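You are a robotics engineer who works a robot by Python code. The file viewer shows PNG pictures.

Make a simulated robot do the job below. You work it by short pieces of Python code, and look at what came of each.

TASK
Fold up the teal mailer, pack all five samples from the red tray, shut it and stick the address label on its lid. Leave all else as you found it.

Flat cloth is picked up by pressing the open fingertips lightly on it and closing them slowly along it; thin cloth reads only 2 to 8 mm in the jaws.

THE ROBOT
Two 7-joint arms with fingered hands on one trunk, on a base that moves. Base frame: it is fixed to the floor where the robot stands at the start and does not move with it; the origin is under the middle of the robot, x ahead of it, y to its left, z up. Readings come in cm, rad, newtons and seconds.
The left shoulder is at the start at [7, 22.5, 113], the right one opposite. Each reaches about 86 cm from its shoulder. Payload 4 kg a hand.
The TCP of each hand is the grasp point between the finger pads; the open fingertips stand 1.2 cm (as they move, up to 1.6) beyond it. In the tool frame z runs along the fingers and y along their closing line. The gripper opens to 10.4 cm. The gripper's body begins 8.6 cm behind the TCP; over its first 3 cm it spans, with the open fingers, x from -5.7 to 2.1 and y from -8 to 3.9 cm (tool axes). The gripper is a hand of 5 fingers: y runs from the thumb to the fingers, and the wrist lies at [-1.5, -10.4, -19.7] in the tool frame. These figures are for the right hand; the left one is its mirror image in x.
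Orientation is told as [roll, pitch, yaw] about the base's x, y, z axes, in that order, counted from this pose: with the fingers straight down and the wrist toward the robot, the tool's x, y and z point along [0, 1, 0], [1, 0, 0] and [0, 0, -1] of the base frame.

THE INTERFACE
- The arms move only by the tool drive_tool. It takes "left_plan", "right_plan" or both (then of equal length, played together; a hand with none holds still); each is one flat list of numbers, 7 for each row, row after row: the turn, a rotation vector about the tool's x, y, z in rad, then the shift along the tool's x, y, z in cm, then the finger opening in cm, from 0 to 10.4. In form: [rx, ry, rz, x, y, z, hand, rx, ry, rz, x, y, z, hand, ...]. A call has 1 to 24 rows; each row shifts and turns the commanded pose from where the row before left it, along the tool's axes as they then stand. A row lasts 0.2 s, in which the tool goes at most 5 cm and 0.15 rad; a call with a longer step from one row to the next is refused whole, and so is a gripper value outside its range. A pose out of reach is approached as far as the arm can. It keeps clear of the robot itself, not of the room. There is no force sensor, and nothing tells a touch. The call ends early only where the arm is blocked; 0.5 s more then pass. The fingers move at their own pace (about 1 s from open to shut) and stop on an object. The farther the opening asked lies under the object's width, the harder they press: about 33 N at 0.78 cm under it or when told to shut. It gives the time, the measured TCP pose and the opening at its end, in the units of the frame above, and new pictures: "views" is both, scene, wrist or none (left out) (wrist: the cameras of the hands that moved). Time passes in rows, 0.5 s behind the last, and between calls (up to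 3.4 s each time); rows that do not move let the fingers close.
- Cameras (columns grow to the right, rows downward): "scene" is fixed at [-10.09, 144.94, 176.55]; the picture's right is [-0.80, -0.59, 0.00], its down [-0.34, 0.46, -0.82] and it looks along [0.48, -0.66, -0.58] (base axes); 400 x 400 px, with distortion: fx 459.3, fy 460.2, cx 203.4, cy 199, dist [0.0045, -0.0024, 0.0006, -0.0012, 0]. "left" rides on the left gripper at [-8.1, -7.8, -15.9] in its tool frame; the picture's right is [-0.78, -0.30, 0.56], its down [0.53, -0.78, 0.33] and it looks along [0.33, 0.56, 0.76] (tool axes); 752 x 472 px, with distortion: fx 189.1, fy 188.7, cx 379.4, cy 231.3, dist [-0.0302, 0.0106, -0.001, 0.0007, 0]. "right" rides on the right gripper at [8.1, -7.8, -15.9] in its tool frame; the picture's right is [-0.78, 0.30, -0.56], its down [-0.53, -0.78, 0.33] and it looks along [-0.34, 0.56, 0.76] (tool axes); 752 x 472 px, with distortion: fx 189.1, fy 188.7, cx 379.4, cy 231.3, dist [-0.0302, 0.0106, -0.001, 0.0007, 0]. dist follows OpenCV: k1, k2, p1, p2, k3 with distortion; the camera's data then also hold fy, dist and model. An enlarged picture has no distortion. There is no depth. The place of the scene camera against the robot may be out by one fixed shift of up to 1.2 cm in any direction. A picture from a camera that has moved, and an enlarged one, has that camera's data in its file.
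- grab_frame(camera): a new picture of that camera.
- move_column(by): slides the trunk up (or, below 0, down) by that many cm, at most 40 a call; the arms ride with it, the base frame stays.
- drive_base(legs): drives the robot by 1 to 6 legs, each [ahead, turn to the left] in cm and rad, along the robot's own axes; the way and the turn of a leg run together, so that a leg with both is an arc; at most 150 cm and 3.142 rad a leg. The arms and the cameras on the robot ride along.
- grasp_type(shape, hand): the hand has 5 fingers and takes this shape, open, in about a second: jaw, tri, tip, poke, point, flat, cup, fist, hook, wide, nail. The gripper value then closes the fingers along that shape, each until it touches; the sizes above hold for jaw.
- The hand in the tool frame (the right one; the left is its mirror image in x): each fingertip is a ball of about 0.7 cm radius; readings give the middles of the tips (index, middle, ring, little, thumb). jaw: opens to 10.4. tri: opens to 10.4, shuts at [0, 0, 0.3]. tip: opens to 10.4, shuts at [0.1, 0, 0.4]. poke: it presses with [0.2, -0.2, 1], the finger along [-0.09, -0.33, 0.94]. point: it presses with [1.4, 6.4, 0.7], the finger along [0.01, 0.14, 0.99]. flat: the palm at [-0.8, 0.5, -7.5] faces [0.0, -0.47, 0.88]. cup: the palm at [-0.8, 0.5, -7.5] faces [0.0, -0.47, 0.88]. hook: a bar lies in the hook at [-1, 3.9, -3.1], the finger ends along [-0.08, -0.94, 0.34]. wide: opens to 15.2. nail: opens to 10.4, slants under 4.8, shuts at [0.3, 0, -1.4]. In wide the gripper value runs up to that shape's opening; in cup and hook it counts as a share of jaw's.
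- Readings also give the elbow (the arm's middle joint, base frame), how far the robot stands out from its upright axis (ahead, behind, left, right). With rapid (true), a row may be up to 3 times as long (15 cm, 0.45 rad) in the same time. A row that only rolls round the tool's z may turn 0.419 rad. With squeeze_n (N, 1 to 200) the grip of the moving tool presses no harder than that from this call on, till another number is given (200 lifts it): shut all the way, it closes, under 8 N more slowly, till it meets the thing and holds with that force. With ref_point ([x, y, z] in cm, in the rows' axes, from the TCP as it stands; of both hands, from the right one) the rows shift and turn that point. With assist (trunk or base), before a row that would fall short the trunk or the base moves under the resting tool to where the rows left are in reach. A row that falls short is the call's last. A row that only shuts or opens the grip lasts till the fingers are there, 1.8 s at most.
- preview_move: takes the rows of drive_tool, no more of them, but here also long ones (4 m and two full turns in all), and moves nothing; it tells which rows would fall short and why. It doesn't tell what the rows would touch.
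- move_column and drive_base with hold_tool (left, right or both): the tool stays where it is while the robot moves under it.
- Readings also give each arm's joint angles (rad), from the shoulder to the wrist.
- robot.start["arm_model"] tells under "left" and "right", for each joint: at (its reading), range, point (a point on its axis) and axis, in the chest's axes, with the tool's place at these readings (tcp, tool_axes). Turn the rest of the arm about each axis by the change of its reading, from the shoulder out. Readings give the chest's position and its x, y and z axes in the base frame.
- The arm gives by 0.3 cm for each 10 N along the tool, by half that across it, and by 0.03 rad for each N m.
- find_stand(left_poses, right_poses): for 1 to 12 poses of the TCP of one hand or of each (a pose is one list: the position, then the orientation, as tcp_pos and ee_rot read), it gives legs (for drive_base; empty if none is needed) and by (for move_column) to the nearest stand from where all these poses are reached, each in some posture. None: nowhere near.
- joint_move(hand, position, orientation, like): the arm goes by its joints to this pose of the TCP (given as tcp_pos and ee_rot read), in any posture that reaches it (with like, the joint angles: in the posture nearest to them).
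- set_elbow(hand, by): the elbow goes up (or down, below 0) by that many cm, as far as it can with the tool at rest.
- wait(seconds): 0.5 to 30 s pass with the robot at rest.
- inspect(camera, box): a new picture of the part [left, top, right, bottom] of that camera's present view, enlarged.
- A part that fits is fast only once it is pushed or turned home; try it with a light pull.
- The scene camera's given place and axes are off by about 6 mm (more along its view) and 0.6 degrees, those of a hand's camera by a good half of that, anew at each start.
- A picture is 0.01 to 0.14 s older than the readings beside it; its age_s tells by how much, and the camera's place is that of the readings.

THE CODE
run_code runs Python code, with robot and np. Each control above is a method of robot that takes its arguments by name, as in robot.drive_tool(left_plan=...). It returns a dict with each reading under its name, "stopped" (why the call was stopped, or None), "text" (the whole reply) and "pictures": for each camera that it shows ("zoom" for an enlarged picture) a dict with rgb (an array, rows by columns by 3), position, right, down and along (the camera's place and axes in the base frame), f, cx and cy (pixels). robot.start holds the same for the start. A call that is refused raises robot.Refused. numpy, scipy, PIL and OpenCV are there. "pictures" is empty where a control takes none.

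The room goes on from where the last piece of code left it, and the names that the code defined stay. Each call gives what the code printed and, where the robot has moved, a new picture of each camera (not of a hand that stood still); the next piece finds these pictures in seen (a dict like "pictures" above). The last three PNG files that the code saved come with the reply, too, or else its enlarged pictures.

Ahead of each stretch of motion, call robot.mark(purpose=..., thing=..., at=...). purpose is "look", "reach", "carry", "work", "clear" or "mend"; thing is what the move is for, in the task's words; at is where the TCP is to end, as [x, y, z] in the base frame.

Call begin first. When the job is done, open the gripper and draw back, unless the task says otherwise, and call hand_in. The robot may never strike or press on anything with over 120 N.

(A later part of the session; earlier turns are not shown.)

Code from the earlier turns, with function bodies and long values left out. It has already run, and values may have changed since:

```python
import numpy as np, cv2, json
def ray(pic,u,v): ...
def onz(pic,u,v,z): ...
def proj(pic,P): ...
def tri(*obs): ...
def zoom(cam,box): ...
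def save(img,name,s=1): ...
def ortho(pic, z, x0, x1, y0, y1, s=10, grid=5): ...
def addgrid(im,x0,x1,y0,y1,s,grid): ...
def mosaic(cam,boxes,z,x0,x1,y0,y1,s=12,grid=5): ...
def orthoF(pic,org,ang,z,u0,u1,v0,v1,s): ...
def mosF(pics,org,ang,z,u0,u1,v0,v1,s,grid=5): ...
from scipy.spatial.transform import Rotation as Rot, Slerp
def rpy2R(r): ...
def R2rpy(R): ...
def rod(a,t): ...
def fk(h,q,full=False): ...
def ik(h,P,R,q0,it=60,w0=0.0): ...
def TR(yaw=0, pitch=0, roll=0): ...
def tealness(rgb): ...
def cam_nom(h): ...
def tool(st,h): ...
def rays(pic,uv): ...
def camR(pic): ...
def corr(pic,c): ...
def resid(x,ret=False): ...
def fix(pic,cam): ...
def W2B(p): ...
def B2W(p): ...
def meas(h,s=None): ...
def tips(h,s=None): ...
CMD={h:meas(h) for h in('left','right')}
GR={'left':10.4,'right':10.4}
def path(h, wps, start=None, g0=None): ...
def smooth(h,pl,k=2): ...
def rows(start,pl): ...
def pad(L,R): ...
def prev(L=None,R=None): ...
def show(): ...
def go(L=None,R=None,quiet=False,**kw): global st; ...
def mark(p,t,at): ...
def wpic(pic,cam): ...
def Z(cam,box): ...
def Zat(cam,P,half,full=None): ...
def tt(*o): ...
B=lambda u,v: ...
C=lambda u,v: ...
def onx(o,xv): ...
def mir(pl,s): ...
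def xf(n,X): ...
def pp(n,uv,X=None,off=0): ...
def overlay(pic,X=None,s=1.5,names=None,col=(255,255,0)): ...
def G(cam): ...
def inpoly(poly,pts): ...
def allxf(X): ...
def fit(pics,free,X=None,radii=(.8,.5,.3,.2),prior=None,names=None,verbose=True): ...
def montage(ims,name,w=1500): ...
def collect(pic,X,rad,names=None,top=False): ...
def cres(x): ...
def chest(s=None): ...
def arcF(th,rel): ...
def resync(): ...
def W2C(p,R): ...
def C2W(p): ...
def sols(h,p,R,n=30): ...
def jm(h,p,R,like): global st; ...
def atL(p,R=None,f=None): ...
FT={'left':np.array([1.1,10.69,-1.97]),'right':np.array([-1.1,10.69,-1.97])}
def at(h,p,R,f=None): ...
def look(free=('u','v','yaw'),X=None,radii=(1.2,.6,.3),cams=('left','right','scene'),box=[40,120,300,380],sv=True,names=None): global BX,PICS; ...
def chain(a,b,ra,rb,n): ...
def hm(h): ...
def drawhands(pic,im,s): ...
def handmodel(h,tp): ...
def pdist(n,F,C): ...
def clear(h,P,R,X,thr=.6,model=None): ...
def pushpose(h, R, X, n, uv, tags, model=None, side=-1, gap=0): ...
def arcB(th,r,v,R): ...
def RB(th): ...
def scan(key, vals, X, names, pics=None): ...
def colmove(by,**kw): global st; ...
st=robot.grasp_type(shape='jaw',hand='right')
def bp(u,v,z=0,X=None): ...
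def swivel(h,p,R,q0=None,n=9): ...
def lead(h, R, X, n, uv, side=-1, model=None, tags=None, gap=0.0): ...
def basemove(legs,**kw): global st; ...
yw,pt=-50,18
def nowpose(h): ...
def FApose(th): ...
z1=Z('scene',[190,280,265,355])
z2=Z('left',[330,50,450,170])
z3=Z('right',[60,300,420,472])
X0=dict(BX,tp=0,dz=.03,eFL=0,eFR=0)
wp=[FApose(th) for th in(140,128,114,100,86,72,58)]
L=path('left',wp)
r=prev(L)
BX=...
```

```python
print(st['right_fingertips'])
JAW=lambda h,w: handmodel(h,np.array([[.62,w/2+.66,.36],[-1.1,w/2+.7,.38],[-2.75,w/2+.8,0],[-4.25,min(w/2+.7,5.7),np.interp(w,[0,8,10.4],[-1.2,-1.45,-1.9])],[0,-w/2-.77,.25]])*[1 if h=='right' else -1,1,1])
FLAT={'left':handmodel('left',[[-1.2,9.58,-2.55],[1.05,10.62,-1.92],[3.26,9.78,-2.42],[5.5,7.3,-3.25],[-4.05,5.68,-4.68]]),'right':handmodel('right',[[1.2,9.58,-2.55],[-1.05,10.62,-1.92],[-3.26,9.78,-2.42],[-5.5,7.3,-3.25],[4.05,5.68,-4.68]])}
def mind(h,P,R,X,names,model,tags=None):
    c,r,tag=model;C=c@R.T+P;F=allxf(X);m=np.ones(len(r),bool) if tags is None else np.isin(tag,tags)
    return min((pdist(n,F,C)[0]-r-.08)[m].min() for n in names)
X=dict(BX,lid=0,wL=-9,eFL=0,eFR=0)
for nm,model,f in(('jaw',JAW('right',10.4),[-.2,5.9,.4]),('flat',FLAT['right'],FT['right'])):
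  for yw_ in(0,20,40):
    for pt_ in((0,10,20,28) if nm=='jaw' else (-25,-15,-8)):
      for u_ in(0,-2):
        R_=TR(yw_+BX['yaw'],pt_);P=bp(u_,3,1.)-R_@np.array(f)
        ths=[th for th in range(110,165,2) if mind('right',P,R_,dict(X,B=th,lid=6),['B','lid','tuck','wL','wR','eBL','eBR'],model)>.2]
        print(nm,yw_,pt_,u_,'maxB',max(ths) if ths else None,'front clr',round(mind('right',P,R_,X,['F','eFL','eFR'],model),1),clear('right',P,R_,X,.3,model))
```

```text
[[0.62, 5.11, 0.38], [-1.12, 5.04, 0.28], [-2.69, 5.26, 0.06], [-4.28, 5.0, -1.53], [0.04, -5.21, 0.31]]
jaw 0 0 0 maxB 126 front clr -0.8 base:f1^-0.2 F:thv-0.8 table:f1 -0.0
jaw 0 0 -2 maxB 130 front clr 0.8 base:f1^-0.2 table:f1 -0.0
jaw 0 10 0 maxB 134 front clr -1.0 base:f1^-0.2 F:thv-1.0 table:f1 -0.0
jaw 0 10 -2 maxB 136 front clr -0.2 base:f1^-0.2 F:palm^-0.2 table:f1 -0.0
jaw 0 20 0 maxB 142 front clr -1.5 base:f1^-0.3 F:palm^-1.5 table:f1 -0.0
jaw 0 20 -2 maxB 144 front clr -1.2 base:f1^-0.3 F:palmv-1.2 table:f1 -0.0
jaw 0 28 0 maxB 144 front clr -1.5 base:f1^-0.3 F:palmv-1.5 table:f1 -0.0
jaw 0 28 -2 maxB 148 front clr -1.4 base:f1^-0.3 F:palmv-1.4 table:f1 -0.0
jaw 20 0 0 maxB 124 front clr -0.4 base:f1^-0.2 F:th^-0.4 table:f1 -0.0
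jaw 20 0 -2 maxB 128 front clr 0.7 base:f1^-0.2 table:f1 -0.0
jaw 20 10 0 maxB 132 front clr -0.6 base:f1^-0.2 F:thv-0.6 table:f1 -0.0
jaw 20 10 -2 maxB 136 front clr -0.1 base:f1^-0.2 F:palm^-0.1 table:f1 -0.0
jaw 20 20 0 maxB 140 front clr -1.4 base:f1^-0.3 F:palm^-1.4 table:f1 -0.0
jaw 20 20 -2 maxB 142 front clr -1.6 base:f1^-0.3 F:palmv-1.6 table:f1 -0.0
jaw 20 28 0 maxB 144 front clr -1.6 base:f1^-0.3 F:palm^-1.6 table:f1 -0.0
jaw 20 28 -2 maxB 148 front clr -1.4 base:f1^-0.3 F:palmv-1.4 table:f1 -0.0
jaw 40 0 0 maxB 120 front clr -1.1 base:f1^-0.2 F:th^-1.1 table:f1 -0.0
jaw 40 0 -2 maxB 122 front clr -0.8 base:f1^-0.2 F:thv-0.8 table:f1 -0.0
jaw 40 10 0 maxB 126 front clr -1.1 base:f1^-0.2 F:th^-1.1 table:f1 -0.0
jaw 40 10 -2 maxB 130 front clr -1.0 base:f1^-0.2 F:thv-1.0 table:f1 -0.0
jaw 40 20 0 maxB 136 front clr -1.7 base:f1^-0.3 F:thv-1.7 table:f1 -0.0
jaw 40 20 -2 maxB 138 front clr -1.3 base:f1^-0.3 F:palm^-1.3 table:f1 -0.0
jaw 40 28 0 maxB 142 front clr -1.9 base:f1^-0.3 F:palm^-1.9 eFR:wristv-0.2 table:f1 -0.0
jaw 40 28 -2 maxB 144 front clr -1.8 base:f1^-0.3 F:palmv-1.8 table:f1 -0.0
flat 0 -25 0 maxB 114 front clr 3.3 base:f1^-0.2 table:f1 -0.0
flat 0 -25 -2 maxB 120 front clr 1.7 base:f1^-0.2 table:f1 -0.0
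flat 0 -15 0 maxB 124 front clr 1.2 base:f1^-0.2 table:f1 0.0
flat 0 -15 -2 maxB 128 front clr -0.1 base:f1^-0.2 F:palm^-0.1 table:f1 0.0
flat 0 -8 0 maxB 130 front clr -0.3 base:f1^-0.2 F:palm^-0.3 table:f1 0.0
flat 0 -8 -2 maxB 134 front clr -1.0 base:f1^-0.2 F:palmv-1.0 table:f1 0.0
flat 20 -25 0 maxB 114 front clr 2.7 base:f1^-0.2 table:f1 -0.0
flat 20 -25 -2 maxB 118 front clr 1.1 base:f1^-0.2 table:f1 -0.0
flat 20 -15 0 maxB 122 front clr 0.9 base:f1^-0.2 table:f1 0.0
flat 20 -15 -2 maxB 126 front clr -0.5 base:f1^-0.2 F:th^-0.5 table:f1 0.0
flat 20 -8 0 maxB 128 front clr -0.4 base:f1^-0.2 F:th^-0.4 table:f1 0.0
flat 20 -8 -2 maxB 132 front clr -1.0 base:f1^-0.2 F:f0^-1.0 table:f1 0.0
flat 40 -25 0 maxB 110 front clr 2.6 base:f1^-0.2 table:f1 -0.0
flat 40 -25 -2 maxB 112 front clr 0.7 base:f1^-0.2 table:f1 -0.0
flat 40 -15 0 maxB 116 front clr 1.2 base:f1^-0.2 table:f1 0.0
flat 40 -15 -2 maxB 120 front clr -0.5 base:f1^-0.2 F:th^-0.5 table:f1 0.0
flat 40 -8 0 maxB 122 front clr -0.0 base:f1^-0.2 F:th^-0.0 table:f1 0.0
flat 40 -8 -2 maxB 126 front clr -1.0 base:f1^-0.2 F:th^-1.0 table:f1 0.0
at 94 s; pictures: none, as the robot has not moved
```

```python
def touch(h,R,X,n,uv,f,model,side=-1,tags=None,gap=0.):
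    # hand point f sits over panel point uv; slide in along the normal until the hand touches the panel
    c,r,tag=model;F=allxf(X);nn=F[n][0][:,2]*side;m=np.ones(len(r),bool) if tags is None else np.isin(tag,tags)
    P0=pp(n,uv,X)-R@np.array(f);s=9.
    for _ in range(60):
        d=(pdist(n,F,c[m]@R.T+P0+nn*s)[0]-r[m]-.08).min()-gap
        if abs(d)<.01:break
        s-=d*.9
        if s<-3:break
    return P0+nn*s
FING=['f0','f1','f2','f3']
def earpath(h,n,X,betas,Rf,a=5.0,hh=4.2,dl=None):
    sgn=1 if n[2]=='L' else -1;wall=n[1];su=-1 if wall=='F' else 1;model=JAW(h,10.4);f=np.array([-1.1 if h=='right' else 1.1,5.9,.4]);o=[]
    for b in betas:
        Y=dict(X);Y[n]=b
        if dl: Y[wall]=X[wall]+dl(b)
        R_=Rf(b);P=touch(h,R_,Y,n,[su*(8.1+hh),sgn*(12.25+a)],f,model,tags=FING);o.append((P,R_,Y))
    return o
X=dict(BX,eFL=0,eFR=0)
dl=lambda b: 18*min(b/70,1)*np.cos(np.radians(b))*.8
EP=earpath('left','eFL',X,[0,20,40,60,80,100,120,138,155],lambda b:TR(BX['yaw']-15,8),dl=dl)
mR=handmodel('right',st['right_fingertips']);PR,RR=meas('right')
def hh_dist(PL,RL,mL,PR,RR,mR):
    A=mL[0]@RL.T+PL;B=mR[0]@RR.T+PR;D=np.linalg.norm(A[:,None]-B[None],axis=2)-mL[1][:,None]-mR[1][None];i,j=np.unravel_index(D.argmin(),D.shape);return '%s-%s %.1f'%(mL[2][i],mR[2][j],D.min())
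for P,R_,Y in EP: print(round(Y['eFL']),round(Y['F']),P.round(1),clear('left',P,R_,Y,1.,JAW('left',10.4)),'|',hh_dist(P,R_,JAW('left',10.4),PR,RR,mR))
```

```text
0 72 [-33.2  18.7   3.2] eFL:f2v0.0 | f0-f0 15.8
20 76 [-31.   18.9   3.9] eFL:f1v0.0 | f0-f0 15.0
40 78 [-29.   18.3   4.3] eFL:f0v0.0 | f0-f1 13.7
60 78 [-27.8  17.6   4.6] eFL:f0v0.0 | f0-f1 12.6
80 75 [-27.   16.5   5. ] eFL:f0v0.0 | f0-f1 11.3
100 70 [-26.8  14.7   5.6] eFL:f0v0.0 | f0-f1 9.6
120 65 [-27.3  12.7   6. ] eFL:f0v0.0 | f0-f1 8.1
138 61 [-28.4  11.    5.9] eFL:f0v0.0 | f0-f0 7.0
155 59 [-29.7   9.6   5.4] eFL:f0v0.0 | f0-f0 6.5
at 94 s; pictures: none, as the robot has not moved
```

```python
mark('work','teal mailer, left front ear',EP[-1][0])
st=robot.grasp_type(shape='jaw',hand='left');GR['left']=10.4
L=path('left',[(EP[0][0]+[-1.8,-1,0],EP[0][1],None,3.5)]+[(P,R_,None,2.) for P,R_,Y in EP])
L=smooth('left',L,1)
R=path('right',[(CMD['right'][0]+[0,0,-.4],None,None,.2)])
r=prev(L,R)
if 'every row' in r['text']:
    go(L,R)
    look(None,BX,sv=False)
    BX=fit(list(PICS.values()),['u','v','yaw'],BX,radii=(1,.6,.3),names=['iL','oL','lid','tuck','wL','wR','eBL'])
    BX=fit(list(PICS.values()),['F'],dict(BX,F=62),radii=(2,1,.6,.3),names=['F','eFR'])
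    look(('F','eFL'),dict(BX,eFL=150),radii=(2,1.2,.6,.3))
```

```text
n 19 k 1 every row is in reach
left fingertips at the last pose, as now bent (base frame): [[28.9, 74.3, 91.8], [29.4, 76.0, 91.7], [30.0, 77.6, 92.3], [29.7, 79.3, 94.3], [17.8, 76.3, 90.2]]
right fingertips at the last pose, as now bent (base frame): [[35.1, 68.8, 86.2], [36.8, 69.0, 86.3], [38.3, 69.5, 86.6], [39.9, 69.4, 88.1], [37.1, 58.7, 86.3]]
left tcp [-29.73   9.65   5.47] err [0.   0.02 0.09] [-0.002 -0.003 -0.003] w 9.58 elbow [-49.  46.  27.] q [ 1.    1.   -1.49  2.33  0.34 -1.13  1.22]
right tcp [-18.73  -4.44   1.43] err [0.13 0.14 0.83] [ 0.009 -0.012 -0.004] w 8.71 elbow [-40. -36.  24.] q [ 1.13  0.36 -1.35  1.24  1.66 -1.02 -0.9 ]
{'u': (-17.79, ''), 'v': (-0.62, ''), 'yaw': (-5.78, '')} med 0.019
{'F': (61.08, 63)} med 0.04
{'F': (60.39, 85), 'eFL': (161.85, 27)} med 0.052
at 101 s; pictures: scene, left, a.png, b.png, c.png
```

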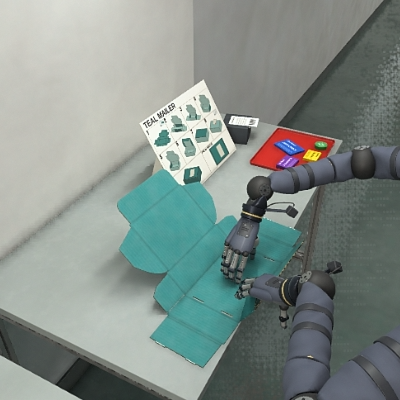

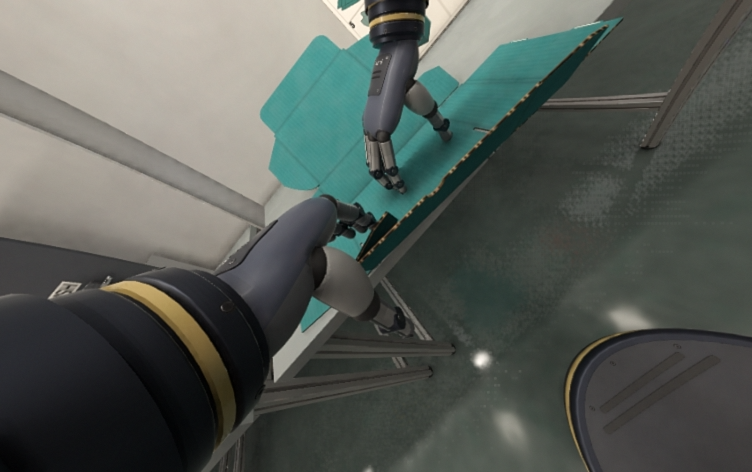

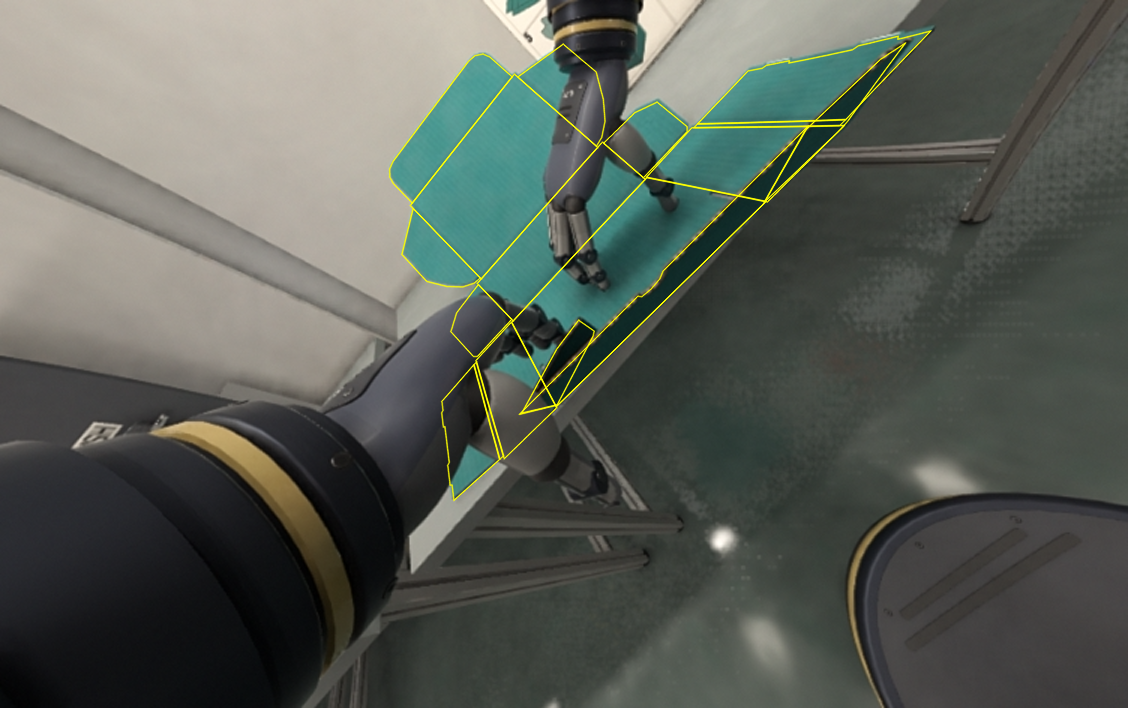

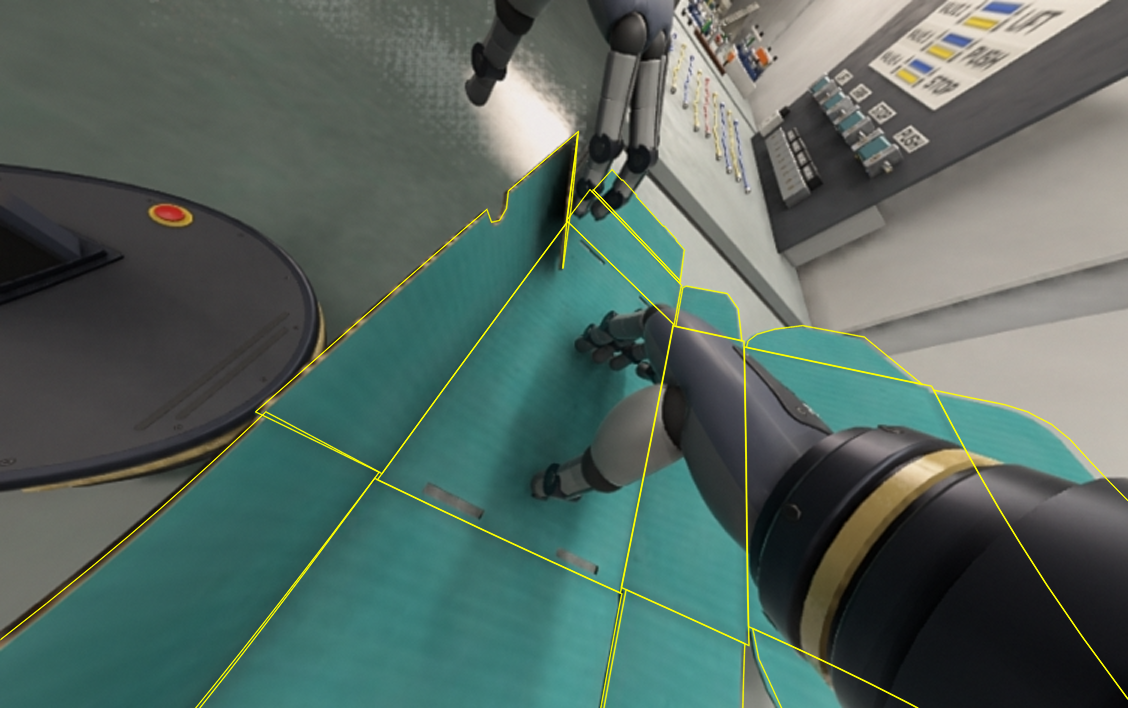

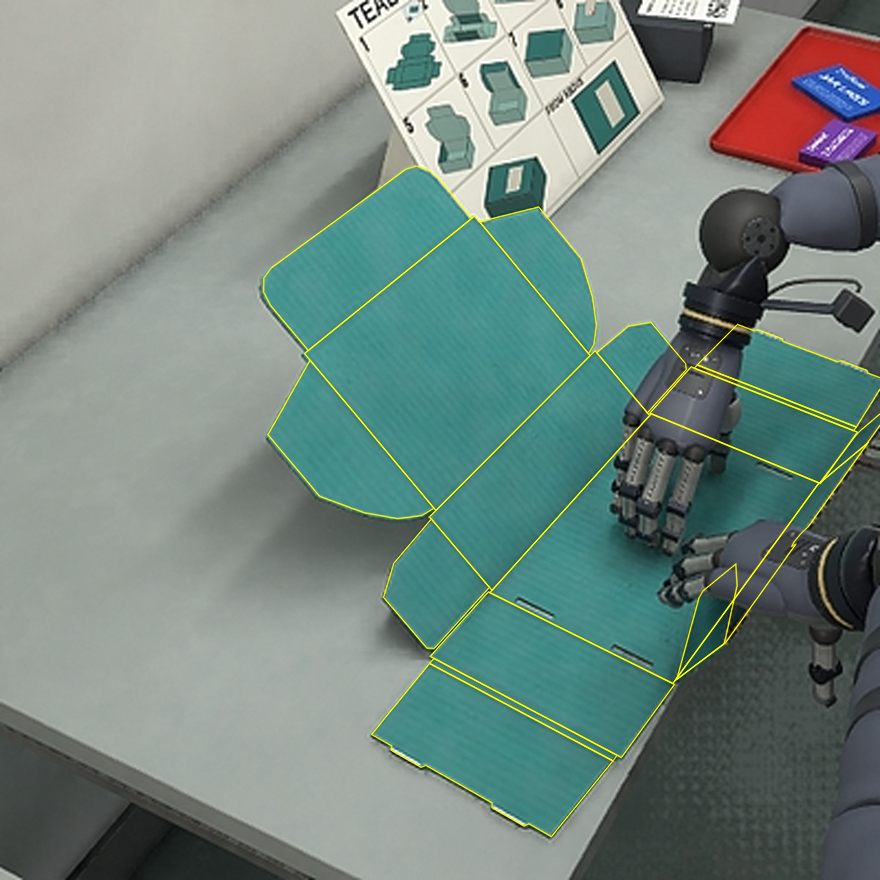

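```python
mark('clear','teal mailer, left front ear',bp(-1,9,11))
Rhl=TR(-88+BX['yaw'],0)
L=path('left',[(EP[i][0],EP[i][1],None,2.5) for i in(7,6,5,4)]+[(EP[3][0]+[.3,.5,1],None,None,2.5),(EP[3][0]+[.3,.5,6],None,None,3),(bp(-2,10,11.5),TR(-65,0),9,3)])
L=smooth('left',L,1)
n0=5
R=[(CMD['right'][0],CMD['right'][1],GR['right'])]*n0+smooth('right',path('right',[(CMD['right'][0]+[0,0,3],None,None,2),(CMD['right'][0]+[-1,-3,10.5],TR(70,0),None,3),(bp(-11,-17,12),TR(35,4),10.4,3)]),1)
r=prev(L,R)
if 'every row' in r['text']:
    go(L,R)
    look(None,BX,sv=False)
    BX=fit(list(PICS.values()),['u','v','yaw'],BX,radii=(1,.6,.3),names=['iL','oL','lid','tuck','wL','wR','eBL','iR','oR'])
    BX=fit(list(PICS.values()),['F'],dict(BX,F=70,eFL=85),radii=(2,1,.6,.3),names=['F','eFR'])
    look(('F','eFL','eFR'),dict(BX,eFL=85),radii=(2,1.2,.6,.3))
```

```text
n 15 k 1 every row is in reach
left fingertips at the last pose, as now bent (base frame): [[36.5, 73.3, 97.0], [38.3, 73.5, 97.0], [39.8, 74.4, 97.4], [40.9, 75.4, 99.3], [30.7, 82.7, 97.3]]
right fingertips at the last pose, as now bent (base frame): [[30.1, 54.3, 97.9], [31.2, 53.1, 98.0], [32.5, 52.1, 98.3], [33.3, 50.6, 99.8], [23.0, 46.7, 97.3]]
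left tcp [-18.91   9.44  11.54] err [-0.14 -0.09  0.04] [-0.003 -0.001 -0.003] w 9.11 elbow [-43.  42.  33.] q [ 1.36  0.86 -1.46  1.71  1.61 -0.92 -0.32]
right tcp [-30.42 -16.63  11.86] err [ 0.02 -0.21 -0.14] [-0.001 -0.005  0.002] w 10.39 elbow [-52. -53.  30.] q [ 1.14  1.01 -1.32  2.3   0.87 -1.05  0.71]
{'u': (-17.82, ''), 'v': (-0.51, ''), 'yaw': (-5.78, '')} med 0.012
{'F': (60.78, 66)} med 0.067
{'F': (60.38, 68), 'eFL': (89.4, 47), 'eFR': (0.11, 57)} med 0.066
at 105 s; pictures: scene, right, left, a.png, b.png, c.png
```

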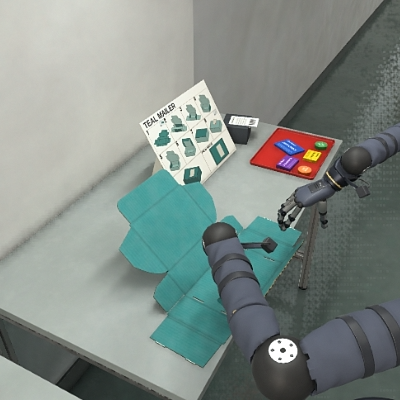

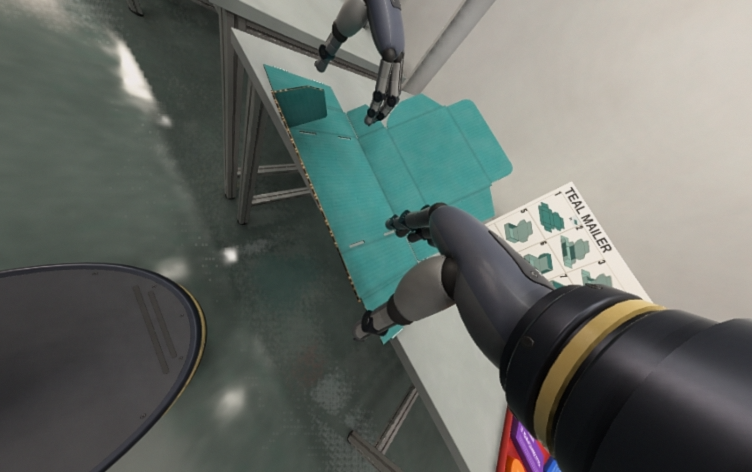

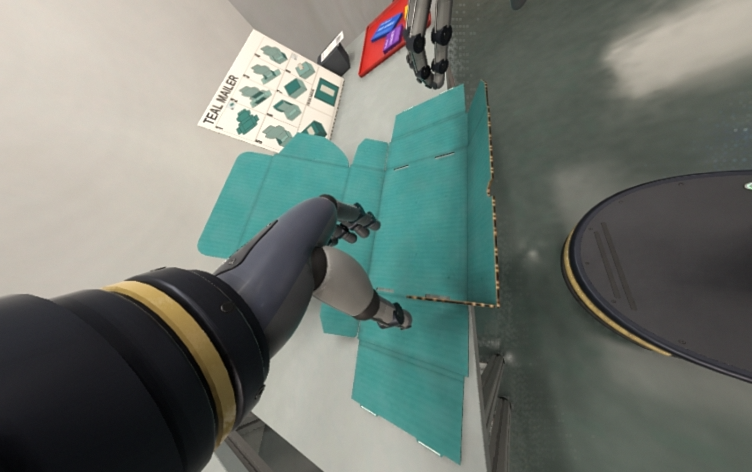

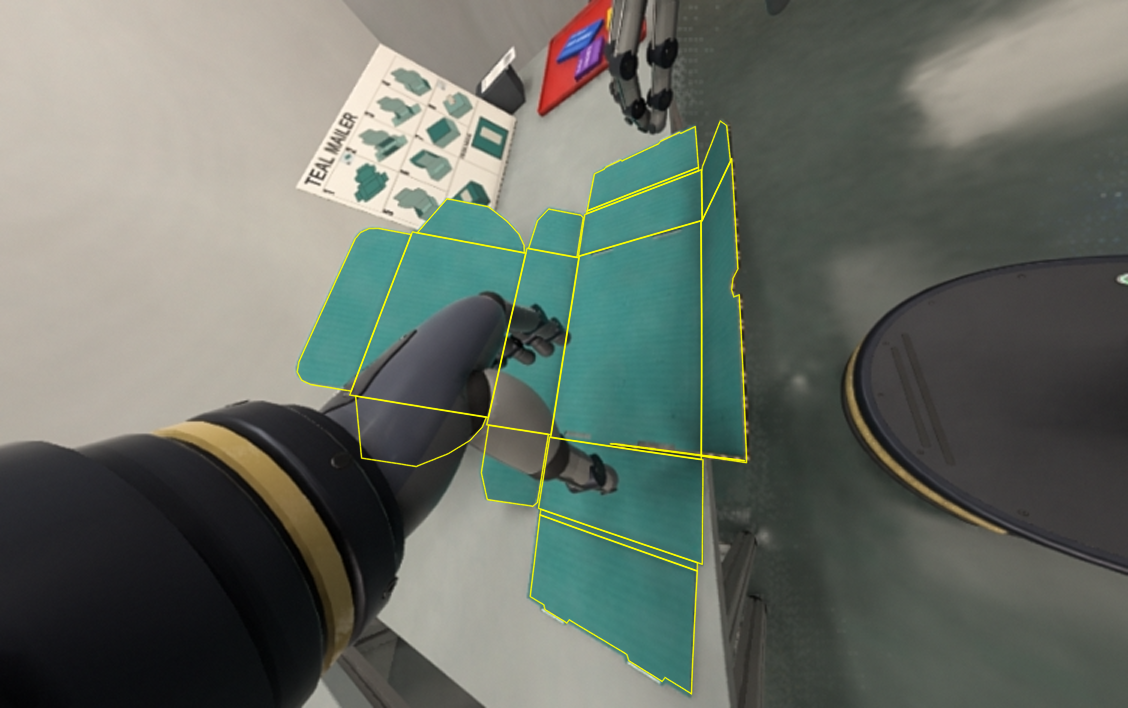

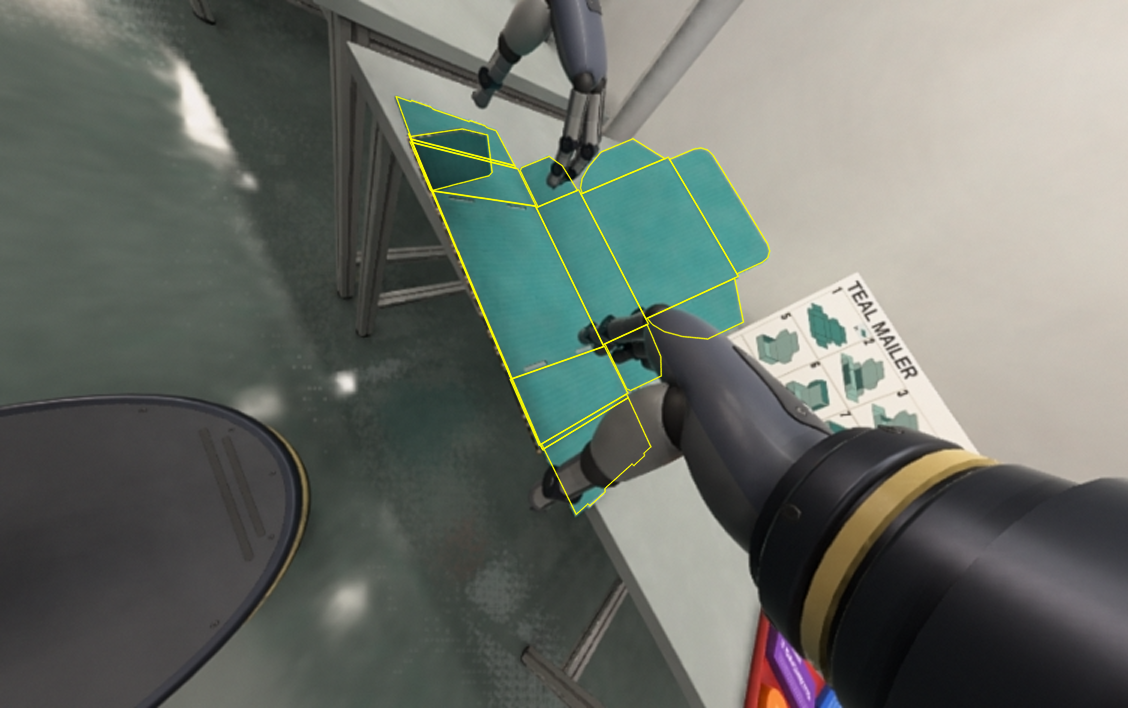

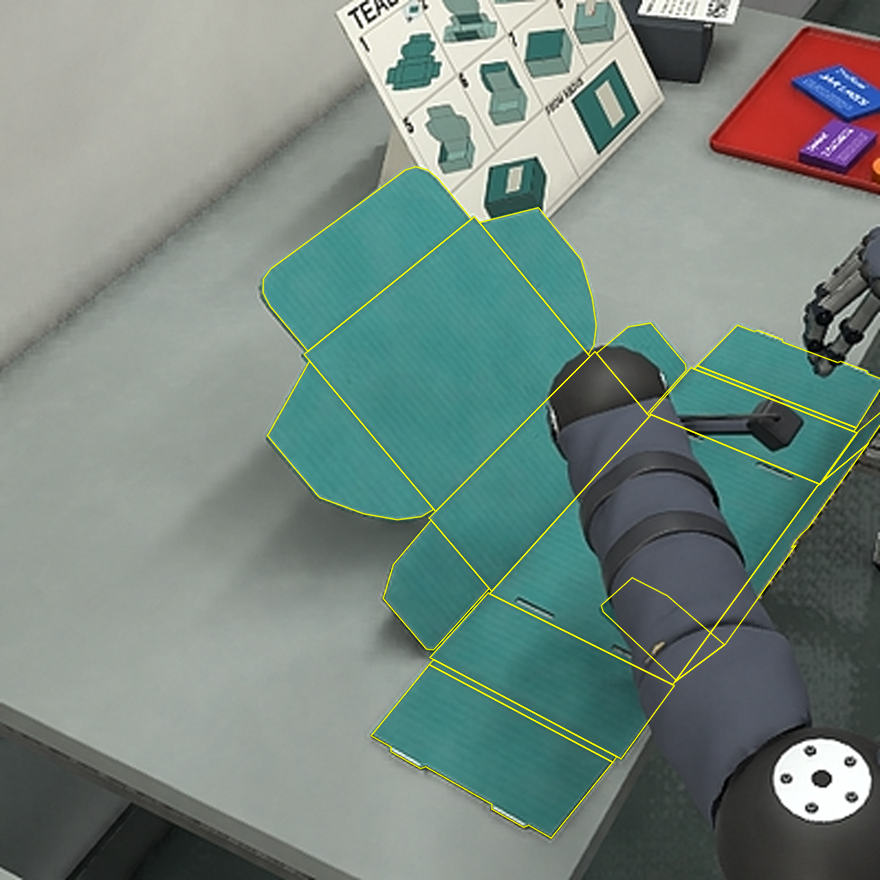

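```python
X=dict(BX,eFR=0)
Re=TR(BX['yaw']+15,6)
dl=lambda b: 12*min(b/60,1)*np.cos(np.radians(b))+6*min(b/60,1)
EP=earpath('right','eFR',X,[0,20,40,60,80,100,118],lambda b:Re,dl=dl)
wp=[(P,R_,10.4,2.) for P,R_,Y in EP]
def pinchpose(h,n,Y,R_,a=5.,hh=4.2):
    sgn=1 if n[2]=='L' else -1;wall=n[1];su=-1 if wall=='F' else 1
    for w in np.arange(10.4,0,-.2):
        m=JAW(h,w);P=touch(h,R_,Y,n,[su*(8.1+hh),sgn*(12.25+a)],[0 ,w/2+.7,.4],m,tags=FING)
        if mind(h,P,R_,Y,[wall],m,['th'])<.03: break
    return P,w
for b,f in((128,64),(138,70),(147,77),(154,83),(159,88)):
    Y=dict(X,eFR=b,F=f);P,w=pinchpose('right','eFR',Y,Re,a=4.6);wp.append((P,Re,w,2.));print(b,f,P.round(1),round(w,1),clear('right',P,Re,Y,.8,JAW('right',w)))
Rhl=TR(-88+BX['yaw'],0);PL=bp(-.5,3,.6)
for P,R_,Y in EP: print(round(Y['eFR']),round(Y['F']),P.round(1),clear('right',P,R_,Y,1.,JAW('right',10.4)),'|',hh_dist(P,R_,JAW('right',10.4),PL,Rhl,JAW('left',9)))
print(clear('left',PL+[0,0,.9],Rhl,dict(X,F=88),1.5,JAW('left',9)),hh_dist(wp[-1][0],Re,JAW('right',2),PL,Rhl,JAW('left',9)))
L=path('left',[(bp(-.5,3.3,9),Rhl,9,3),(bp(-.5,3,2),Rhl,None,2.4),(PL,Rhl,None,.5)])
R1=smooth('right',path('right',[(EP[0][0]+[-3.2,0,8],Re,10.4,3),(EP[0][0]+[-2,0,0],Re,10.4,2.5)]),1)
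prev(L,R1)
```

```text
128 64 [-27.6 -10.9   6.1] 4.4 F:thv-0.1 eFR:th^-0.1
138 70 [-27.  -10.1   5.7] 3.8 F:thv-0.1 eFR:f0v0.0
147 77 [-26.5  -9.4   5.3] 3.2 F:thv-0.2 eFR:f0v0.0
154 83 [-26.2  -9.    5. ] 2.8 F:thv-0.1 eFR:f0v0.0
159 88 [-25.9  -8.7   4.7] 2.4 F:thv-0.1 eFR:f0v0.0
0 60 [-38.1 -16.3   2.3] eFR:f1v0.0 | f0-f0 16.2
20 66 [-35.8 -17.    3.6] eFR:f1v0.0 | f0-f0 15.2
40 71 [-33.5 -16.9   4.5] eFR:f0v0.0 | f0-f0 13.7
60 72 [-31.9 -16.4   5. ] eFR:f0v0.0 | f0-f0 12.5
80 68 [-30.9 -15.4   5.5] eFR:f0v0.0 | f0-f0 11.2
100 64 [-30.3 -13.7   6.1] eFR:f0v0.0 | f0-f0 9.5
118 61 [-30.3 -11.9   6.4] eFR:f0v0.0 | f0-f0 8.1
base:f1^-0.1 table:f1 0.1 f0-f0 4.6
n 10 k 1 right hand would fall short: row 2, 3, 4 (row 2: joint 4 at its end (1 is at the shoulder); short by 0.5 cm and 0.017 rad; another posture of the arm reaches the last pose; with assist the robot looks for a place from which the rows are in reach)
left fingertips at the last pose, as now bent (base frame): [[35.9, 65.7, 86.1], [37.6, 65.9, 86.1], [39.3, 65.9, 86.5], [40.7, 66.2, 88.1], [35.5, 76.2, 86.2]]
right fingertips at the last pose, as now bent (base frame): [[22.7, 51.4, 88.6], [23.3, 49.8, 88.5], [23.8, 48.3, 88.9], [23.9, 46.6, 90.7], [11.8, 47.1, 87.4]]
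at 105 s; pictures: scene
```

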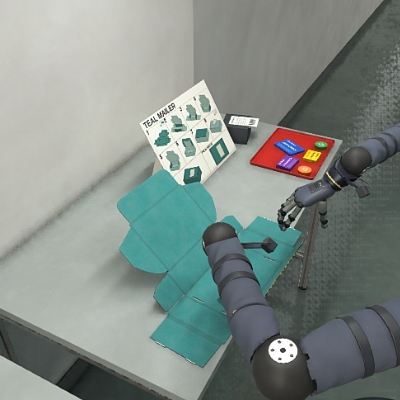

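```python
Rf=lambda b:TR(BX['yaw']+np.interp(b,[0,90],[50,15]),np.interp(b,[0,90],[2,6]))
EP=[earpath('right','eFR',X,[b],Rf,a=np.interp(b,[0,50],[4.2,5]),dl=dl)[0] for b in(0,20,40,60,80,100,118)]
for P,R_,Y in EP: print(round(Y['eFR']),round(Y['F']),P.round(1),clear('right',P,R_,Y,1.,JAW('right',10.4)))
R1=smooth('right',path('right',[(EP[0][0]+[-2.2,-1,7],Rf(0),10.4,3),(EP[0][0]+[-2.2,0,0],Rf(0),10.4,2.5)]),1)
print([clear('right',p[0],p[1],X,.8,JAW('right',10.4)) for p in R1])
R2=smooth('right',R1+path('right',[(P,R_,10.4,2.) for P,R_,Y in EP],start=R1[-1][:2],g0=10.4),1)
Rc=path('right',[(wp[7][0]*.5+EP[-1][0]*.5,Re,7.4,2.)]+wp[7:]+[(None,None,None)]*2,start=R2[-1][:2],g0=10.4)
r=prev(L,R2+Rc)
if 'every row' in r['text']:
    mark('work','teal mailer, right front ear',Rc[-1][0])
    go(L,R2+Rc,squeeze_n=15);print(tips('right'))
    look(None,BX,sv=False)
    BX=fit(list(PICS.values()),['u','v','yaw'],BX,radii=(1,.6,.3),names=['iL','oL','lid','tuck','wL','wR','eBL','iR','oR'])
    look(('F','eFL','eFR'),dict(BX,F=86,eFR=158),radii=(2,1.2,.6,.3))
```

```text
0 60 [-38.3 -18.8   2. ] eFR:f3v0.0
20 66 [-35.5 -19.4   3.8] eFR:f1v0.0
40 71 [-33.3 -18.8   4.7] eFR:f1v0.0
60 72 [-31.6 -17.4   5.1] eFR:f0v0.0
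80 68 [-30.9 -15.8   5.6] eFR:f0v0.0
100 64 [-30.3 -13.7   6.1] eFR:f0v0.0
118 61 [-30.3 -11.9   6.4] eFR:f0v0.0
['', '', '', '', '', '', '']
n 27 k 2 every row is in reach
left fingertips at the last pose, as now bent (base frame): [[35.9, 65.7, 86.1], [37.6, 65.9, 86.1], [39.3, 65.9, 86.5], [40.7, 66.2, 88.1], [35.5, 76.2, 86.2]]
right fingertips at the last pose, as now bent (base frame): [[35.5, 61.1, 91.0], [36.0, 59.5, 90.9], [36.6, 58.0, 91.3], [36.6, 56.3, 93.2], [24.5, 56.9, 89.9]]
left tcp [-18.12   2.51   1.53] err [-0.1  -0.02  0.93] [-0.019 -0.013  0.002] w 8.96 elbow [-39.  33.  26.] q [ 1.19  0.53 -1.45  1.29  1.84 -1.   -1.05]
right tcp [-26.25  -8.66   4.66] err [-0.33  0.02 -0.05] [-0.002 -0.002  0.004] w 2.82 elbow [-45. -42.  21.] q [ 0.93  0.56 -1.35  2.08  0.34 -1.43  1.22]
[[-24.502  -7.819   4.595]
 [-24.301  -9.448   4.591]
 [-24.14  -11.022   4.875]
 [-23.807 -12.556   6.053]
 [-28.131  -8.972   4.296]]
{'u': (-17.85, ''), 'v': (-0.39, ''), 'yaw': (-5.85, '')} med 0.007
{'F': (90.79, 107), 'eFL': (90.19, 44), 'eFR': (173.15, 16)} med 0.068
at 112 s; pictures: scene, right, left, a.png, b.png, c.png
```

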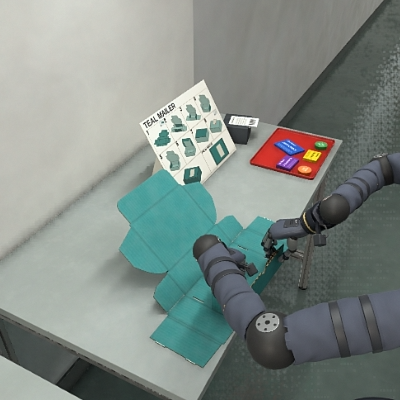

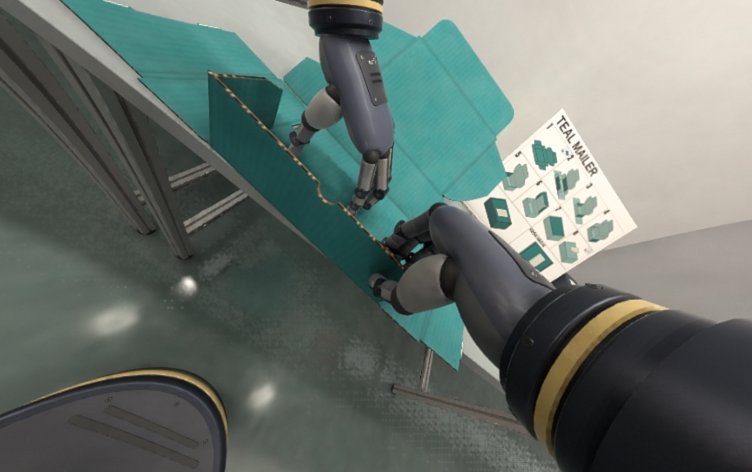

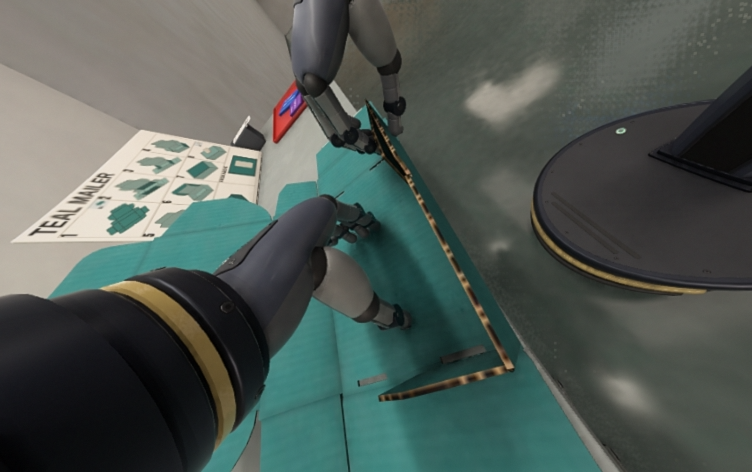

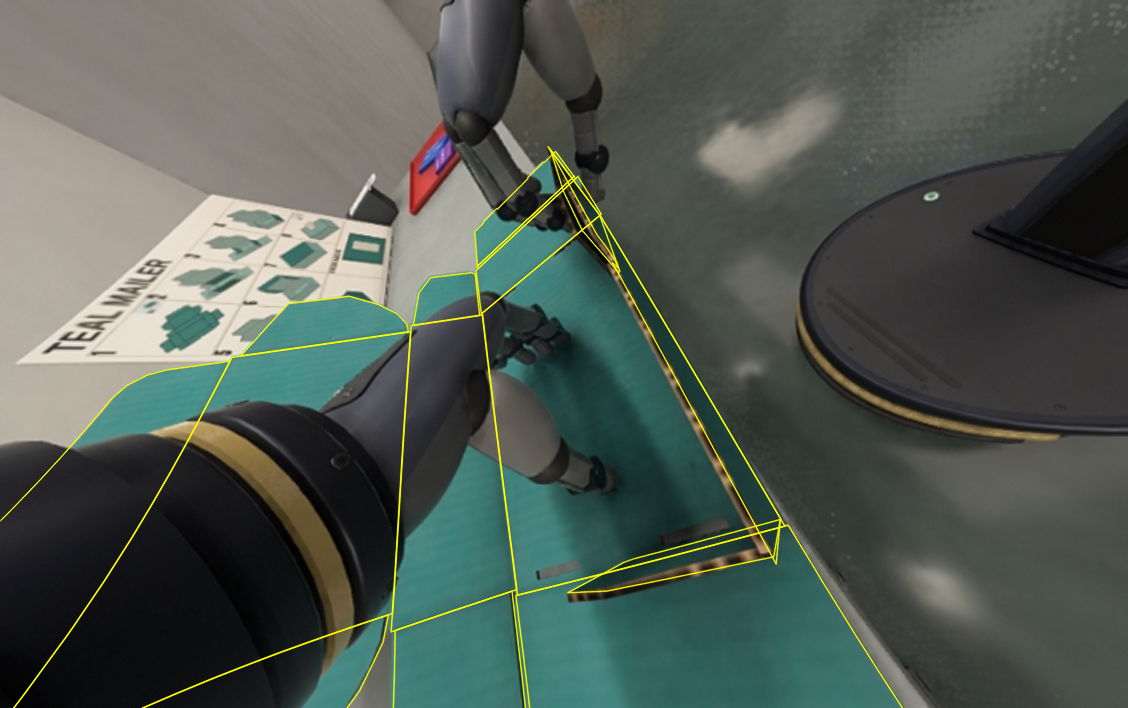

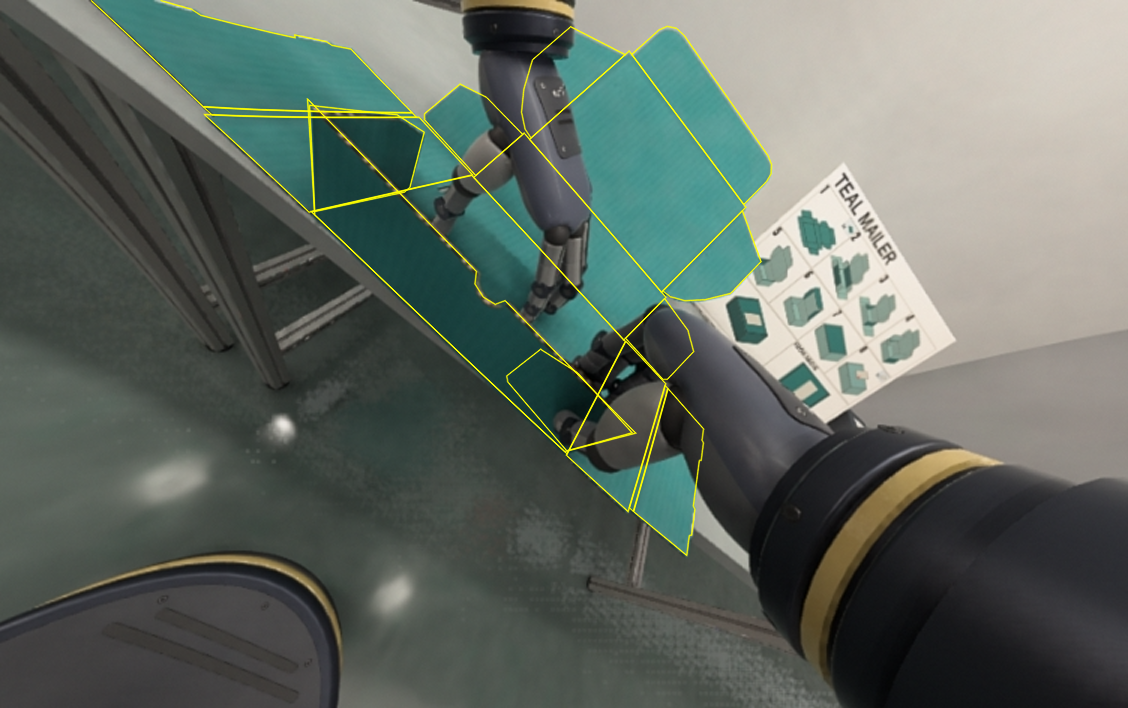

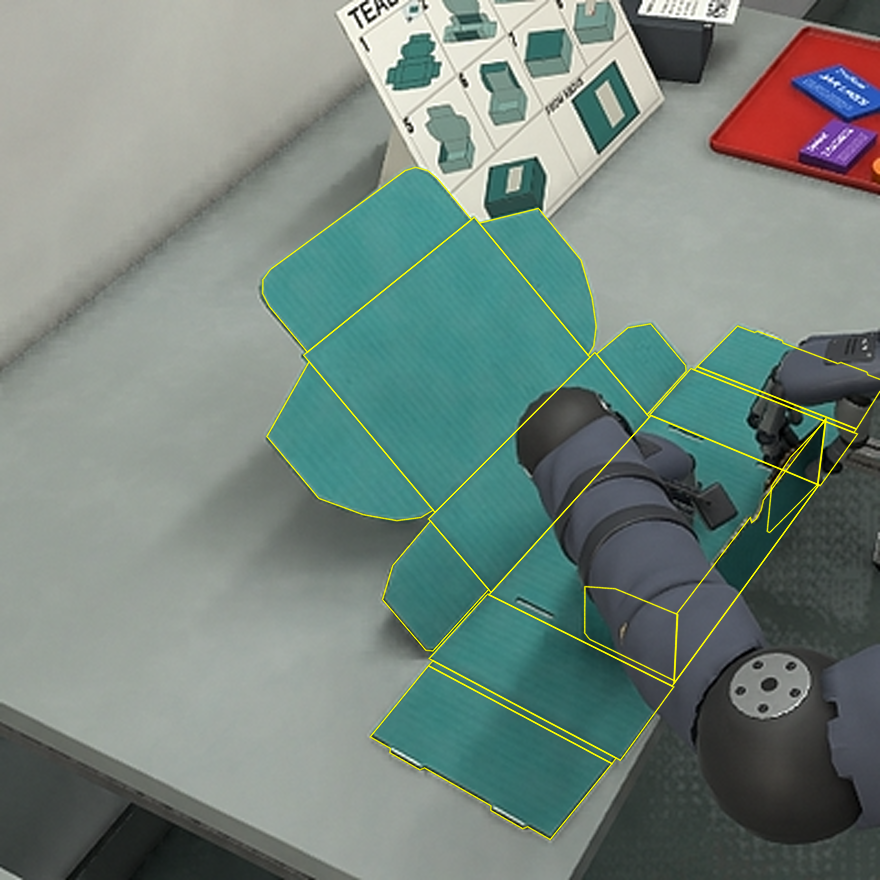

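```python
wp=[]
for b,f,y_ in((150,86,12),(135,85,7),(120,84,2),(105,82,-4),(92,80,-9),(82,78,-12)):
    R_=TR(BX['yaw']+y_,6);Y=dict(BX,eFR=b,F=f);P,w=pinchpose('right','eFR',Y,R_,a=4.6);wp.append((P,R_,w,2.));print(b,f,P.round(1),round(w,1),clear('right',P,R_,Y,.5,JAW('right',w)))
P,R_,w,_=wp[-1]
wp+=[(P+[-.6,-.8,.6],R_,w+2,2),(P+[-.6,-1,7],R_,10.4,3)]
R=path('right',wp)
n=len(R)-3
L=[(CMD['left'][0],CMD['left'][1],GR['left'])]*n+path('left',[(CMD['left'][0]+[0,0,4],None,None,2),(CMD['left'][0]+[0,2,11],None,None,3.5)])
mark('clear','teal mailer, right front ear',R[-1][0])
r=prev(L,R)
if 'every row' in r['text']:
    go(L,R)
    look(None,BX,sv=False)
    BX=fit(list(PICS.values()),['u','v','yaw'],BX,radii=(1,.6,.3),names=['iL','oL','lid','tuck','wL','wR','eBL','iR','oR'])
    look(('F','eFL','eFR','B'),dict(BX,F=70,eFR=92),radii=(2,1.2,.6,.3))
```

```text
150 86 [-25.9  -9.    4.8] 3.0 F:thv-0.1 eFR:f0v0.0
135 85 [-25.6  -9.9   4.9] 3.6 F:thv-0.2 eFR:f0v0.0
120 84 [-25.6 -10.9   5. ] 4.0 F:thv-0.2 eFR:f0v0.0
105 82 [-25.8 -11.9   5.2] 4.2 F:thv-0.1 eFR:th^-0.1
92 80 [-26.1 -12.7   5.3] 4.0 F:thv-0.0 eFR:f0v0.0
82 78 [-26.2 -13.7   5.4] 3.0 F:thv-0.0 eFR:thv0.0
n 12 k 1 every row is in reach
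left fingertips at the last pose, as now bent (base frame): [[35.5, 67.7, 97.1], [37.2, 67.9, 97.1], [38.9, 67.9, 97.5], [40.4, 68.2, 99.1], [35.1, 78.2, 97.2]]
right fingertips at the last pose, as now bent (base frame): [[31.6, 53.0, 98.2], [31.2, 51.4, 98.2], [30.9, 49.8, 98.5], [30.7, 48.3, 99.7], [28.9, 52.9, 98.0]]
left tcp [-17.84   4.51  11.64] err [ 0.18 -0.01  0.04] [ 0.005 -0.003  0.002] w 9.07 elbow [-39.  36.  31.] q [ 1.36  0.62 -1.41  1.41  1.89 -1.15 -0.92]
right tcp [-26.78 -14.75  12.55] err [-0.   -0.09  0.16] [-0.    -0.001 -0.002] w 9.76 elbow [-44. -41.  21.] q [ 0.98  0.53 -1.17  2.2   0.38 -1.95  1.47]
{'u': (-17.82, ''), 'v': (-0.49, ''), 'yaw': (-5.59, '')} med 0.006
{'F': (72.88, 76), 'eFL': (89.9, 39), 'eFR': (88.19, 75), 'B': (39.99, 4)} med 0.023
at 117 s; pictures: scene, right, left, a.png, b.png, c.png
```

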